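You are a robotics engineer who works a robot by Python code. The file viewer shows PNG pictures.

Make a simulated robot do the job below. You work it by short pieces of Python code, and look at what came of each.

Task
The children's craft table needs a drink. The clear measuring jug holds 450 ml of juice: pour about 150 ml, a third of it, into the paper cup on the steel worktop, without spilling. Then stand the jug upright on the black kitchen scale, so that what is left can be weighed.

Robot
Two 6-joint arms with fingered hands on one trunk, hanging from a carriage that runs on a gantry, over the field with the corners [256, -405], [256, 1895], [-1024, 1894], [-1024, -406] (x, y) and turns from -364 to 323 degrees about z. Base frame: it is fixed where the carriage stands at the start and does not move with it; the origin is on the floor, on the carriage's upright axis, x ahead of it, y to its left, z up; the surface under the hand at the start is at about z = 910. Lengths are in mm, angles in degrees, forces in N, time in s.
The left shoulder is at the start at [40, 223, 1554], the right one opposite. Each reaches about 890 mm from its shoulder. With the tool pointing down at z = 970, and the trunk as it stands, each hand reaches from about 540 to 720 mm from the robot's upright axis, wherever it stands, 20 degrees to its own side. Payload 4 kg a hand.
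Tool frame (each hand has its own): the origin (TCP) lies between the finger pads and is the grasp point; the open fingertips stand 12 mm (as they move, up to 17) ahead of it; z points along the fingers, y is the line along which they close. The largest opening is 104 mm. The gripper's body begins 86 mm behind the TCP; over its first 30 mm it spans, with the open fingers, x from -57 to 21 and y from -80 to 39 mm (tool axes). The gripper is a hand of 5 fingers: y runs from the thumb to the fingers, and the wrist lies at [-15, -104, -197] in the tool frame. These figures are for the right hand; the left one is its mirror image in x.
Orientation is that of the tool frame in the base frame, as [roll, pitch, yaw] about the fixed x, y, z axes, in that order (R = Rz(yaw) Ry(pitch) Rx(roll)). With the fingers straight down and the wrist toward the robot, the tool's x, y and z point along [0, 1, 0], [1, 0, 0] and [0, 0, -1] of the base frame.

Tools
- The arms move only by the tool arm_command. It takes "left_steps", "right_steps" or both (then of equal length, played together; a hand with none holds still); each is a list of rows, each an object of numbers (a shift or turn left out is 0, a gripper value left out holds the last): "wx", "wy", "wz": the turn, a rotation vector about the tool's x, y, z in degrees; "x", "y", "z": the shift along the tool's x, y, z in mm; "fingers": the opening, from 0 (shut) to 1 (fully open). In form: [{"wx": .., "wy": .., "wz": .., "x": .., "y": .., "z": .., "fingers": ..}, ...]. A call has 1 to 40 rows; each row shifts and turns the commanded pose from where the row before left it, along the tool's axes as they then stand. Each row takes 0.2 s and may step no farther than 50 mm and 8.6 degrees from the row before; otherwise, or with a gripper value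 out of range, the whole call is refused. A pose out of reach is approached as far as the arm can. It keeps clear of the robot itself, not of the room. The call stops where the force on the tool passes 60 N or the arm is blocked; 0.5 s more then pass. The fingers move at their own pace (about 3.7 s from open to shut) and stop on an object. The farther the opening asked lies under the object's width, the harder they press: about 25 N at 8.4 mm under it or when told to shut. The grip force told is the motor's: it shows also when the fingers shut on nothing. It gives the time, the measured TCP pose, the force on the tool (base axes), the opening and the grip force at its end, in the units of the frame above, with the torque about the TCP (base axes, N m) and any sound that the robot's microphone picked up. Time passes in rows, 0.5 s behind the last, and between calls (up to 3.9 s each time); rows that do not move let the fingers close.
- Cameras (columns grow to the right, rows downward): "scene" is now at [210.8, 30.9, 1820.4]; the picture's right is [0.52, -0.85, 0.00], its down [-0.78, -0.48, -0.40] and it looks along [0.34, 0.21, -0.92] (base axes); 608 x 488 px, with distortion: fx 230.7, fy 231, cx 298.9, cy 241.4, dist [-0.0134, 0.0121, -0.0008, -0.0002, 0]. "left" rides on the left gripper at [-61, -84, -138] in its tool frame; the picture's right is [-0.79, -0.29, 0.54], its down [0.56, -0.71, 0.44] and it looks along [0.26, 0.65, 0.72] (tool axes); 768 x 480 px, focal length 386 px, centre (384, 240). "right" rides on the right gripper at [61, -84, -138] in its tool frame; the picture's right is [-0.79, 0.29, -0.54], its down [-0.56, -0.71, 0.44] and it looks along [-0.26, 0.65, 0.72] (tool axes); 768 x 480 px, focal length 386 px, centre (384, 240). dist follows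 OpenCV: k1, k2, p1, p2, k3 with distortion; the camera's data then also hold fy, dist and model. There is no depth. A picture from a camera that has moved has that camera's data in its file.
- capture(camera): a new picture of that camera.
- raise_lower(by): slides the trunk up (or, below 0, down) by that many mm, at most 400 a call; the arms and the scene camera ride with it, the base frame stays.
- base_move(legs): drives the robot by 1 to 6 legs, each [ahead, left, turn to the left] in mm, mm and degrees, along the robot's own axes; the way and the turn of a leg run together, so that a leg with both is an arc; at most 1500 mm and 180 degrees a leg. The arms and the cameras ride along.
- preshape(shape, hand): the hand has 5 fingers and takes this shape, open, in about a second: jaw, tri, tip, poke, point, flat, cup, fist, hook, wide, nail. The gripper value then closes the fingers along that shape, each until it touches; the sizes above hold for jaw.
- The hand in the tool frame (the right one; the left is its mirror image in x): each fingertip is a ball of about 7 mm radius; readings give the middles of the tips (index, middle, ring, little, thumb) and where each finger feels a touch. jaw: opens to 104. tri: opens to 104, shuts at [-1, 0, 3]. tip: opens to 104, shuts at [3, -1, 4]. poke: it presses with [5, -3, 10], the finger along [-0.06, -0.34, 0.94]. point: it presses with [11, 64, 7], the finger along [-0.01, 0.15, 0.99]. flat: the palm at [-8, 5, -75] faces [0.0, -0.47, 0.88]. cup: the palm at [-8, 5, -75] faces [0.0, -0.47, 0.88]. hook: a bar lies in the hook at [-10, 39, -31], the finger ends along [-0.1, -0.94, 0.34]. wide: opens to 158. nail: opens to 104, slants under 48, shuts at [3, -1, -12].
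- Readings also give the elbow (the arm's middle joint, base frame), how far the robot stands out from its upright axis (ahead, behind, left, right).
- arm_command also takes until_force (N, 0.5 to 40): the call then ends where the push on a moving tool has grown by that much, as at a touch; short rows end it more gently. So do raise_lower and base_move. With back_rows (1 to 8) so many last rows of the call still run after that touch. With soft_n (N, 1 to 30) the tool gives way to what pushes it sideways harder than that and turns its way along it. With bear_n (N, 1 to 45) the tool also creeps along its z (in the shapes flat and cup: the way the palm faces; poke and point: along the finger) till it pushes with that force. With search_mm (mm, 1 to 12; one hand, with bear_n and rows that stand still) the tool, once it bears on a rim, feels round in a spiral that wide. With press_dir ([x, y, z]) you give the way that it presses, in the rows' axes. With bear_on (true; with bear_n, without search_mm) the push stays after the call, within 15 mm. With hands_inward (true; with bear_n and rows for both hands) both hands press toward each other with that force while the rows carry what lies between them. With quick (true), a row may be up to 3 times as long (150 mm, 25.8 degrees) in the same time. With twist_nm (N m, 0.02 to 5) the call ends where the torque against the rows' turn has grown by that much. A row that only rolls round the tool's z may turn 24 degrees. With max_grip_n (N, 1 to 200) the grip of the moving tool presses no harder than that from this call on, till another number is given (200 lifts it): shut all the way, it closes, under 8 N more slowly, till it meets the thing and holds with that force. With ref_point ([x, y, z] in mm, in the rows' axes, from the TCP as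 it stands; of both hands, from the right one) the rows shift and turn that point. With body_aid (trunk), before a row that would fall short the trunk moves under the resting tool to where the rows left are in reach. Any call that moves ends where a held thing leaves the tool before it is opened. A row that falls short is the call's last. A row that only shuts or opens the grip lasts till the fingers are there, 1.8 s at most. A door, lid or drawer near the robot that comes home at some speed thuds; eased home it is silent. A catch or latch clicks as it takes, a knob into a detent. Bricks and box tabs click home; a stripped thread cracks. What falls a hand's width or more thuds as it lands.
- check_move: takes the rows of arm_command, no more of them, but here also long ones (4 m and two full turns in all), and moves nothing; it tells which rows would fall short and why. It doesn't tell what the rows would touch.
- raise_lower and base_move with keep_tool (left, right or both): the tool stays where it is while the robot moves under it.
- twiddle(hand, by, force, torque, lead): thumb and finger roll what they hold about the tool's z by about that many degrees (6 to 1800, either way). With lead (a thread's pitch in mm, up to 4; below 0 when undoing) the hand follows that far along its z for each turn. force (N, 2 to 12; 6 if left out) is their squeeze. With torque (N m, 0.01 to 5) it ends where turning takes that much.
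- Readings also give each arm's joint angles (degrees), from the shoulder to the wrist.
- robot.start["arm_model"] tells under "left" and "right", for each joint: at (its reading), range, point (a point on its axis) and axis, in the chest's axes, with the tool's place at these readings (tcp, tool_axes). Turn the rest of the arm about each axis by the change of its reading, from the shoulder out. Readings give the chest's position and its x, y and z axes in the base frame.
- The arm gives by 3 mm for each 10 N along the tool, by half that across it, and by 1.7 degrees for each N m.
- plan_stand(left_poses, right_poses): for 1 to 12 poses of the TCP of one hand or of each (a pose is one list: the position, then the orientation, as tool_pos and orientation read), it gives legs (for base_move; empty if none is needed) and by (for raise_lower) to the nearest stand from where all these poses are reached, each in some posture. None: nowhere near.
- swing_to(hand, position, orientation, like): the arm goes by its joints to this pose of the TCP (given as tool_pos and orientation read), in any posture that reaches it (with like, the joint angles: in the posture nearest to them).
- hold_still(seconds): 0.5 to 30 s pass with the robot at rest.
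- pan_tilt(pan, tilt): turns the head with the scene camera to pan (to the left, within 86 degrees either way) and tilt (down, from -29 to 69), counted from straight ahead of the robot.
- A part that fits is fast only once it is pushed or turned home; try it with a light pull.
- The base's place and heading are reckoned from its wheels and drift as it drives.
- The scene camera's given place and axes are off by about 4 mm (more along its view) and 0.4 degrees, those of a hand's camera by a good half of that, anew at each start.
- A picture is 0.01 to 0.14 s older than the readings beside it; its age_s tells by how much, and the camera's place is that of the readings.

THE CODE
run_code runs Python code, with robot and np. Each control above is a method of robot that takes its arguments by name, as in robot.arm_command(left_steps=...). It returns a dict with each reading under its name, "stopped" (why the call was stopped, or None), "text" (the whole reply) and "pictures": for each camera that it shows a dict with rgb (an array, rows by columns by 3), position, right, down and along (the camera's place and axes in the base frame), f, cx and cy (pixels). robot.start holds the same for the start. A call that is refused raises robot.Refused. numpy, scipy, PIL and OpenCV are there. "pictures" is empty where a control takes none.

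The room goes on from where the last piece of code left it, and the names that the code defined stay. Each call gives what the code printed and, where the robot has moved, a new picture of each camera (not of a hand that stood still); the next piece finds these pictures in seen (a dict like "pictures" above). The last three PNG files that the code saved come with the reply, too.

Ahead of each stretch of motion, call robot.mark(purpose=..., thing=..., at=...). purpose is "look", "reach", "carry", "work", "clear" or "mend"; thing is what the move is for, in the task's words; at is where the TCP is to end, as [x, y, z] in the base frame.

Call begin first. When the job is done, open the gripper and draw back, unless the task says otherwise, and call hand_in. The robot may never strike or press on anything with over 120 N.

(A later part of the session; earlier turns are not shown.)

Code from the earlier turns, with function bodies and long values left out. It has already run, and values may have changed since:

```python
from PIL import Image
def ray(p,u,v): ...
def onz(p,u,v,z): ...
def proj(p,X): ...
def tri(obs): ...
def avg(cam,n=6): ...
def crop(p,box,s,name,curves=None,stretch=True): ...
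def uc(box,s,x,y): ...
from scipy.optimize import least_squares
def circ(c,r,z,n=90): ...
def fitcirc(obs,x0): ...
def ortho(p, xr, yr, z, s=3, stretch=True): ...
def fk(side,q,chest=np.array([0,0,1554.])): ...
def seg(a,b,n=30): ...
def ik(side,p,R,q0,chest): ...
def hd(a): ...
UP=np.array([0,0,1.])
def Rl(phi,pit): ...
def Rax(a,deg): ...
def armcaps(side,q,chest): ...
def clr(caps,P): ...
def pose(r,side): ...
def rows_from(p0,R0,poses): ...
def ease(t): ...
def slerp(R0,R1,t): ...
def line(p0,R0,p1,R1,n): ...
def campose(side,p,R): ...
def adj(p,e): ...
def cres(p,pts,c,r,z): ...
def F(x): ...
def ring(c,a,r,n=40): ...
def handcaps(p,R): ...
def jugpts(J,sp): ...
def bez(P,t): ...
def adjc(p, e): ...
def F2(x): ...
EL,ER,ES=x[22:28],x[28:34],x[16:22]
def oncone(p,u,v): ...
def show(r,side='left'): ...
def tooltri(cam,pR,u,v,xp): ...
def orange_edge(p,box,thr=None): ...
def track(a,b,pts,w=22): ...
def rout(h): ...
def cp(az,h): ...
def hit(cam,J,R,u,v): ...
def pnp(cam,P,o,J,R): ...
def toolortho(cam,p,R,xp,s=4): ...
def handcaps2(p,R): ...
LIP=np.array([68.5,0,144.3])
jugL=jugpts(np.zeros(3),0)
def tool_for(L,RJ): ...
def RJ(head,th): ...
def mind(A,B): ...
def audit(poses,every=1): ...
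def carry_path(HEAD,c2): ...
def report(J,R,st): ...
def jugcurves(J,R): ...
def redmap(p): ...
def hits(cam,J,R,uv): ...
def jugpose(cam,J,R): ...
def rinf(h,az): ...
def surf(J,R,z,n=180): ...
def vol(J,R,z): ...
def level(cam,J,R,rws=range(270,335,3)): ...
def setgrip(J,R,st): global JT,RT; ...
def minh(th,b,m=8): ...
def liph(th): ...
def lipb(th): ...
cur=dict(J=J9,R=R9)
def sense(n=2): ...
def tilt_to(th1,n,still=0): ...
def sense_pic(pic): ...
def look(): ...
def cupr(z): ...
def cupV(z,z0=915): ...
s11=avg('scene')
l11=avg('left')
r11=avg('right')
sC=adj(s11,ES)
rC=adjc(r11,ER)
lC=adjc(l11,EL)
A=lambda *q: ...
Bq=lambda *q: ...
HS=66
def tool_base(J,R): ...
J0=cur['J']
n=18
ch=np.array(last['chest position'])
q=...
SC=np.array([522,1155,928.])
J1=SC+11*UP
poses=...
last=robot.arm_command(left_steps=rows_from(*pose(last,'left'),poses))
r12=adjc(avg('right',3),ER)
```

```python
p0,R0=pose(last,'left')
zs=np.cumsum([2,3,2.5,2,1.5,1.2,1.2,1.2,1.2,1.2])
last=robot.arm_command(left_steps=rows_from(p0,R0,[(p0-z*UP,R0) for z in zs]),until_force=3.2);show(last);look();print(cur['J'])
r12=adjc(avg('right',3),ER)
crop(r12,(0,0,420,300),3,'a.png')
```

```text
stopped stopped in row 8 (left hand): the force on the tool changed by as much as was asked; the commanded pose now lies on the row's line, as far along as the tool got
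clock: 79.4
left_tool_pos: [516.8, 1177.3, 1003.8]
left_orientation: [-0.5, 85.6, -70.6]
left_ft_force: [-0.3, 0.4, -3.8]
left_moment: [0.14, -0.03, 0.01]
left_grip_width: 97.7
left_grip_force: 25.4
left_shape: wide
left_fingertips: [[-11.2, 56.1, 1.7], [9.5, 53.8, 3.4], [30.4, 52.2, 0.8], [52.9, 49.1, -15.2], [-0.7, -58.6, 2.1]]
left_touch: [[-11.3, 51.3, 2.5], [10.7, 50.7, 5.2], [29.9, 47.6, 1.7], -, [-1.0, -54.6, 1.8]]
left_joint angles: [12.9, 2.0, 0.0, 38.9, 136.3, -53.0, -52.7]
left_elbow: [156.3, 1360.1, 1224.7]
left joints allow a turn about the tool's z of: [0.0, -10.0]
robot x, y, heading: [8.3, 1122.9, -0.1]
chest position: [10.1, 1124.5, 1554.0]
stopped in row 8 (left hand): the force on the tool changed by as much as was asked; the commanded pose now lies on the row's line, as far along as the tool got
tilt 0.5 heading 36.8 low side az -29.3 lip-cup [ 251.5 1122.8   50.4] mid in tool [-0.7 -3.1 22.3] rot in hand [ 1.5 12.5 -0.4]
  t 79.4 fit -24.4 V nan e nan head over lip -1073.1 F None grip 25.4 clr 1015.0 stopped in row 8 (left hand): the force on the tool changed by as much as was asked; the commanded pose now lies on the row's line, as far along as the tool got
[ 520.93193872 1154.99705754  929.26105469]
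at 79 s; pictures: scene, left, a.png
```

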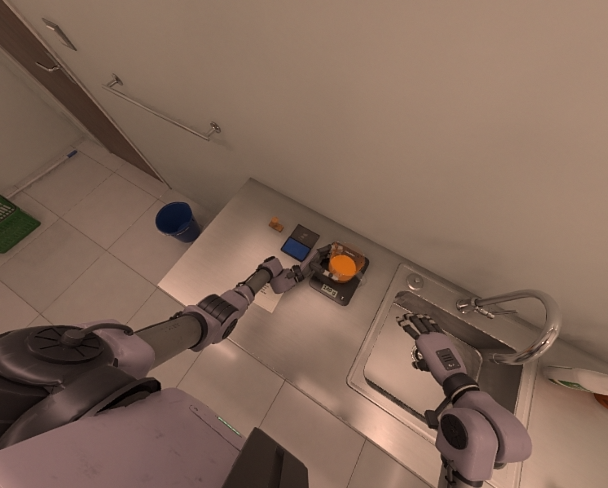

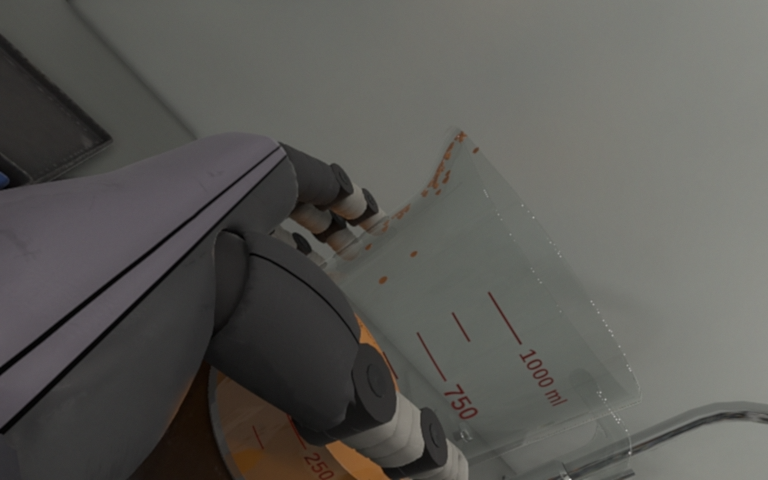

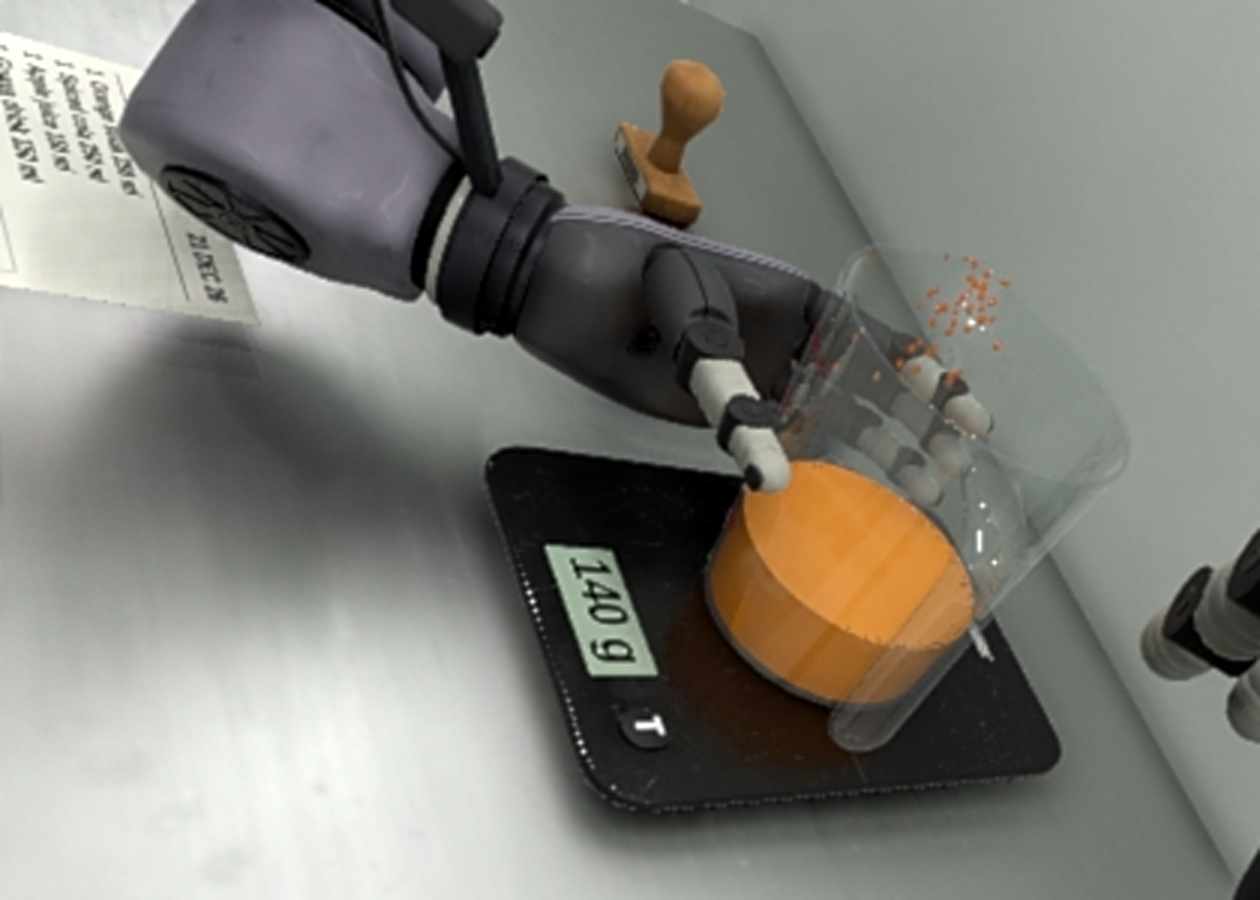

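```python
p0,R0=pose(last,'left');zh=np.degrees(np.arctan2(R0[1,2],R0[0,2]))
P1=p0-135*hd(zh+42)+125*UP;n=13
poses=[(bez([p0,p0-55*hd(zh+15)+12*UP,P1-70*UP,P1],ease(t)),slerp(R0,Rl(zh,12),ease(t)**2)) for t in np.arange(1,n+1)/n]
jp=jugL@cur['R'].T+cur['J']
print([clr(handcaps(*P),jp).min() for P in poses])
c=robot.check_move(left_steps=rows_from(p0,R0,poses))['text'];print(c);assert 'every row' in c
robot.mark(purpose='clear',thing='clear measuring jug',at=P1.round(1).tolist())
last=robot.arm_command(left_steps=rows_from(p0,R0,[(p0-.7*UP,R0)])+[dict(fingers=.92)]);show(last)
assert last['left_grip_width']>130 and not any(last.get('left_touch') or [])
last=robot.arm_command(left_steps=rows_from(*pose(last,'left'),poses));show(last)
r13=adjc(avg('right',4),ER);l13=adjc(avg('left',4),EL);s13=avg('scene',4)
crop(r13,(120,40,420,300),4,'a.png');crop(l13,(0,100,480,480),3,'b.png')
```

```text
[np.float64(24.0), np.float64(30.0), np.float64(35.0), np.float64(36.0), np.float64(39.0), np.float64(43.0), np.float64(49.0), np.float64(55.0), np.float64(62.0), np.float64(69.0), np.float64(73.0), np.float64(77.0), np.float64(78.0)]
every row is in reach
left fingertips at the last pose, as now bent (base frame): [[451.0, 1256.0, 1140.0], [448.0, 1257.0, 1119.0], [444.0, 1263.0, 1101.0], [434.0, 1281.0, 1081.0], [342.0, 1218.0, 1130.0]]
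stopped None
clock: 81.5
left_tool_pos: [516.5, 1177.0, 1003.8]
left_orientation: [-0.5, 85.6, -70.6]
left_ft_force: [0.2, 0.7, 0.0]
left_moment: [0.0, -0.01, 0.05]
left_grip_width: 145.6
left_grip_force: 0.0
left_shape: wide
left_fingertips: [[-13.3, 79.3, -11.2], [9.3, 80.0, -9.9], [32.7, 79.4, -13.7], [59.4, 73.0, -32.9], [-0.6, -80.4, -12.1]]
left_joint angles: [13.2, 2.0, 0.0, 38.0, 136.6, -53.4, -53.2]
left_elbow: [158.2, 1361.6, 1225.9]
left joints allow a turn about the tool's z of: [0.0, -10.0]
robot x, y, heading: [8.3, 1122.9, -0.1]
chest position: [10.2, 1124.5, 1554.1]
stopped None
clock: 84.6
left_tool_pos: [396.9, 1241.8, 1129.2]
left_orientation: [178.5, 78.0, 108.4]
left_ft_force: [0.3, 0.2, 0.8]
left_moment: [0.02, 0.02, -0.01]
left_grip_width: 146.7
left_grip_force: 0.0
left_shape: wide
left_fingertips: [[-13.3, 79.3, -11.2], [10.2, 79.6, -11.5], [32.7, 79.4, -13.7], [57.6, 71.3, -30.8], [-0.2, -80.9, -12.1]]
left_joint angles: [-27.1, 5.4, 0.0, 118.9, 73.9, -32.0, 11.5]
left_elbow: [-82.8, 1378.4, 1232.5]
left joints allow a turn about the tool's z of: [10.0, -140.0]
robot x, y, heading: [8.3, 1122.9, -0.1]
chest position: [10.3, 1124.6, 1554.1]
at 85 s; pictures: scene, left, a.png, b.png
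```

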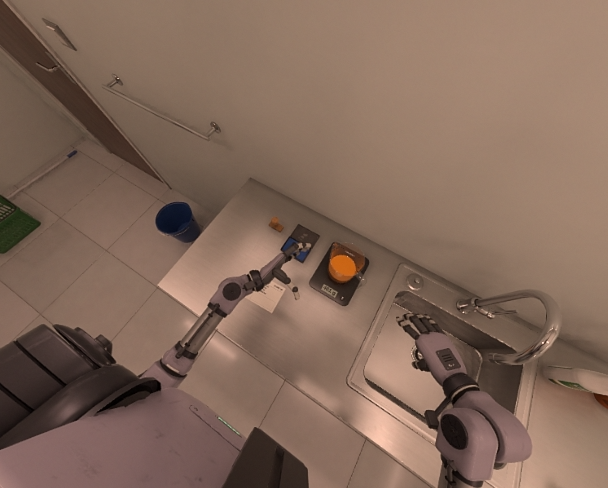

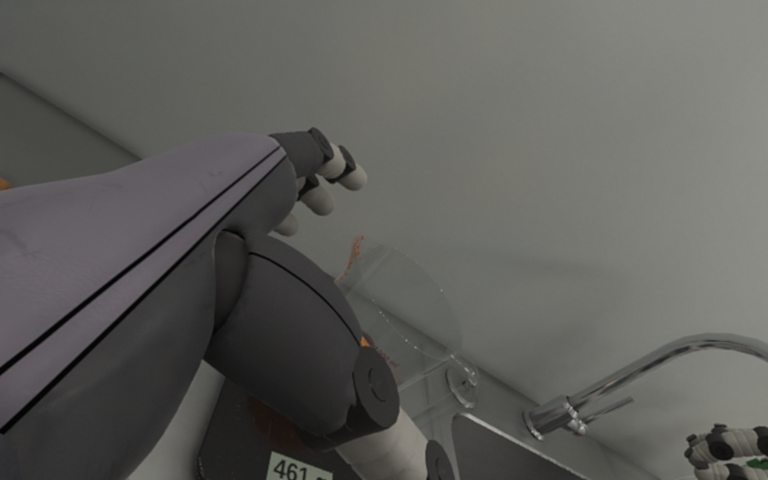

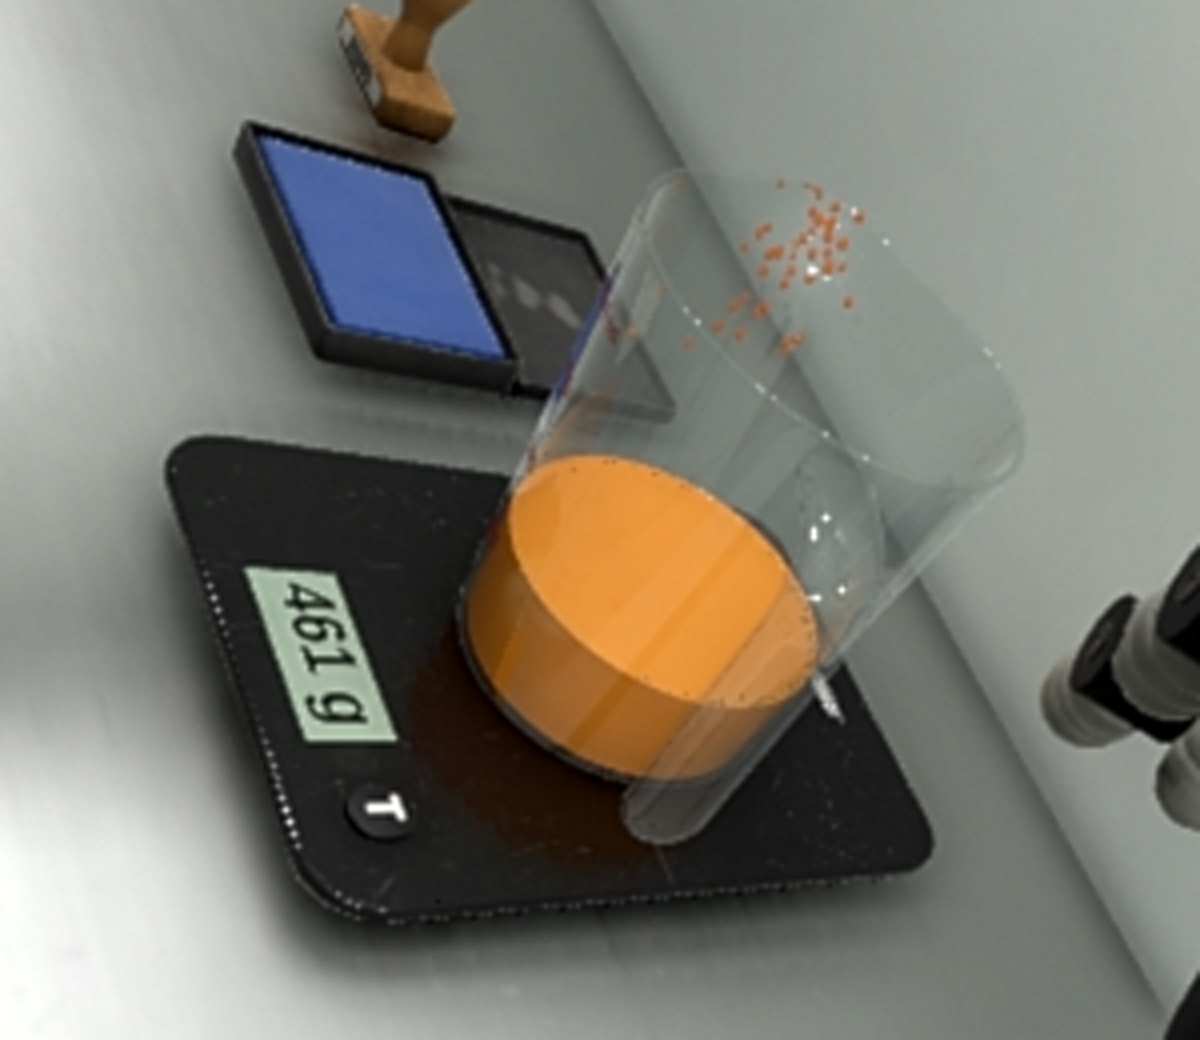

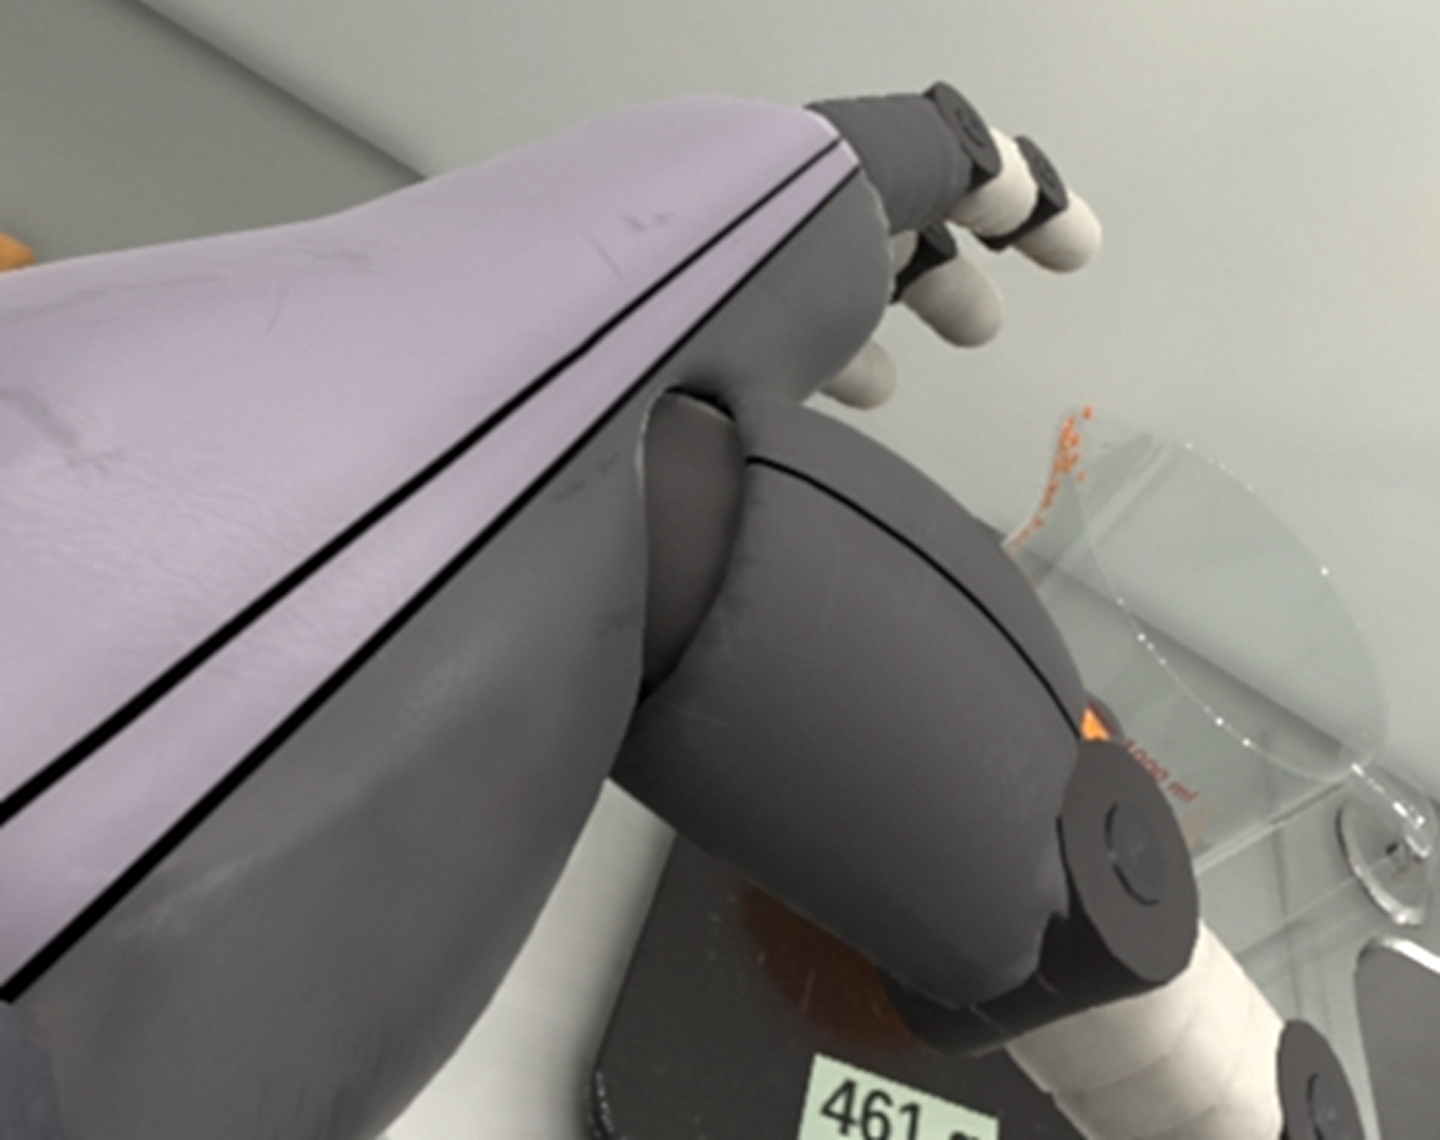

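```python
bb=(120,40)
jj=[uc(bb,4,*q) for q in [(511,515),(520,483),(555,461),(600,455),(660,468),(720,502),(775,552),(810,607),(818,645),(803,685),(765,704),(720,707),(660,692),(600,655),(550,605),(520,555)]]
rm=[uc(bb,4,*q) for q in [(697,322),(773,398),(826,434),(866,457),(886,242),(988,352),(1025,430),(648,235)]]
def f(v): return cres(r13,jj,v[:2],51.5+.058*(v[3]-63),v[2]+v[3])+cres(r13,rm,v[:2],58.5,v[2]+144.6)+[(v[2]-928.5)/2]
s=least_squares(f,[521,1155,928,45]);print(s.x,np.std(s.fun))
print('left ml',np.interp(s.x[3],[22.1,37.8,63,68],[125,250,450,500]))
```

```text
[ 523.08213316 1154.48891629  927.83560594   42.64429899] 0.3427429470198087
left ml 288.44681740916815
at 85 s; pictures: none, as the robot has not moved
```

Request:
hand_in()

```text
Handed in.
```

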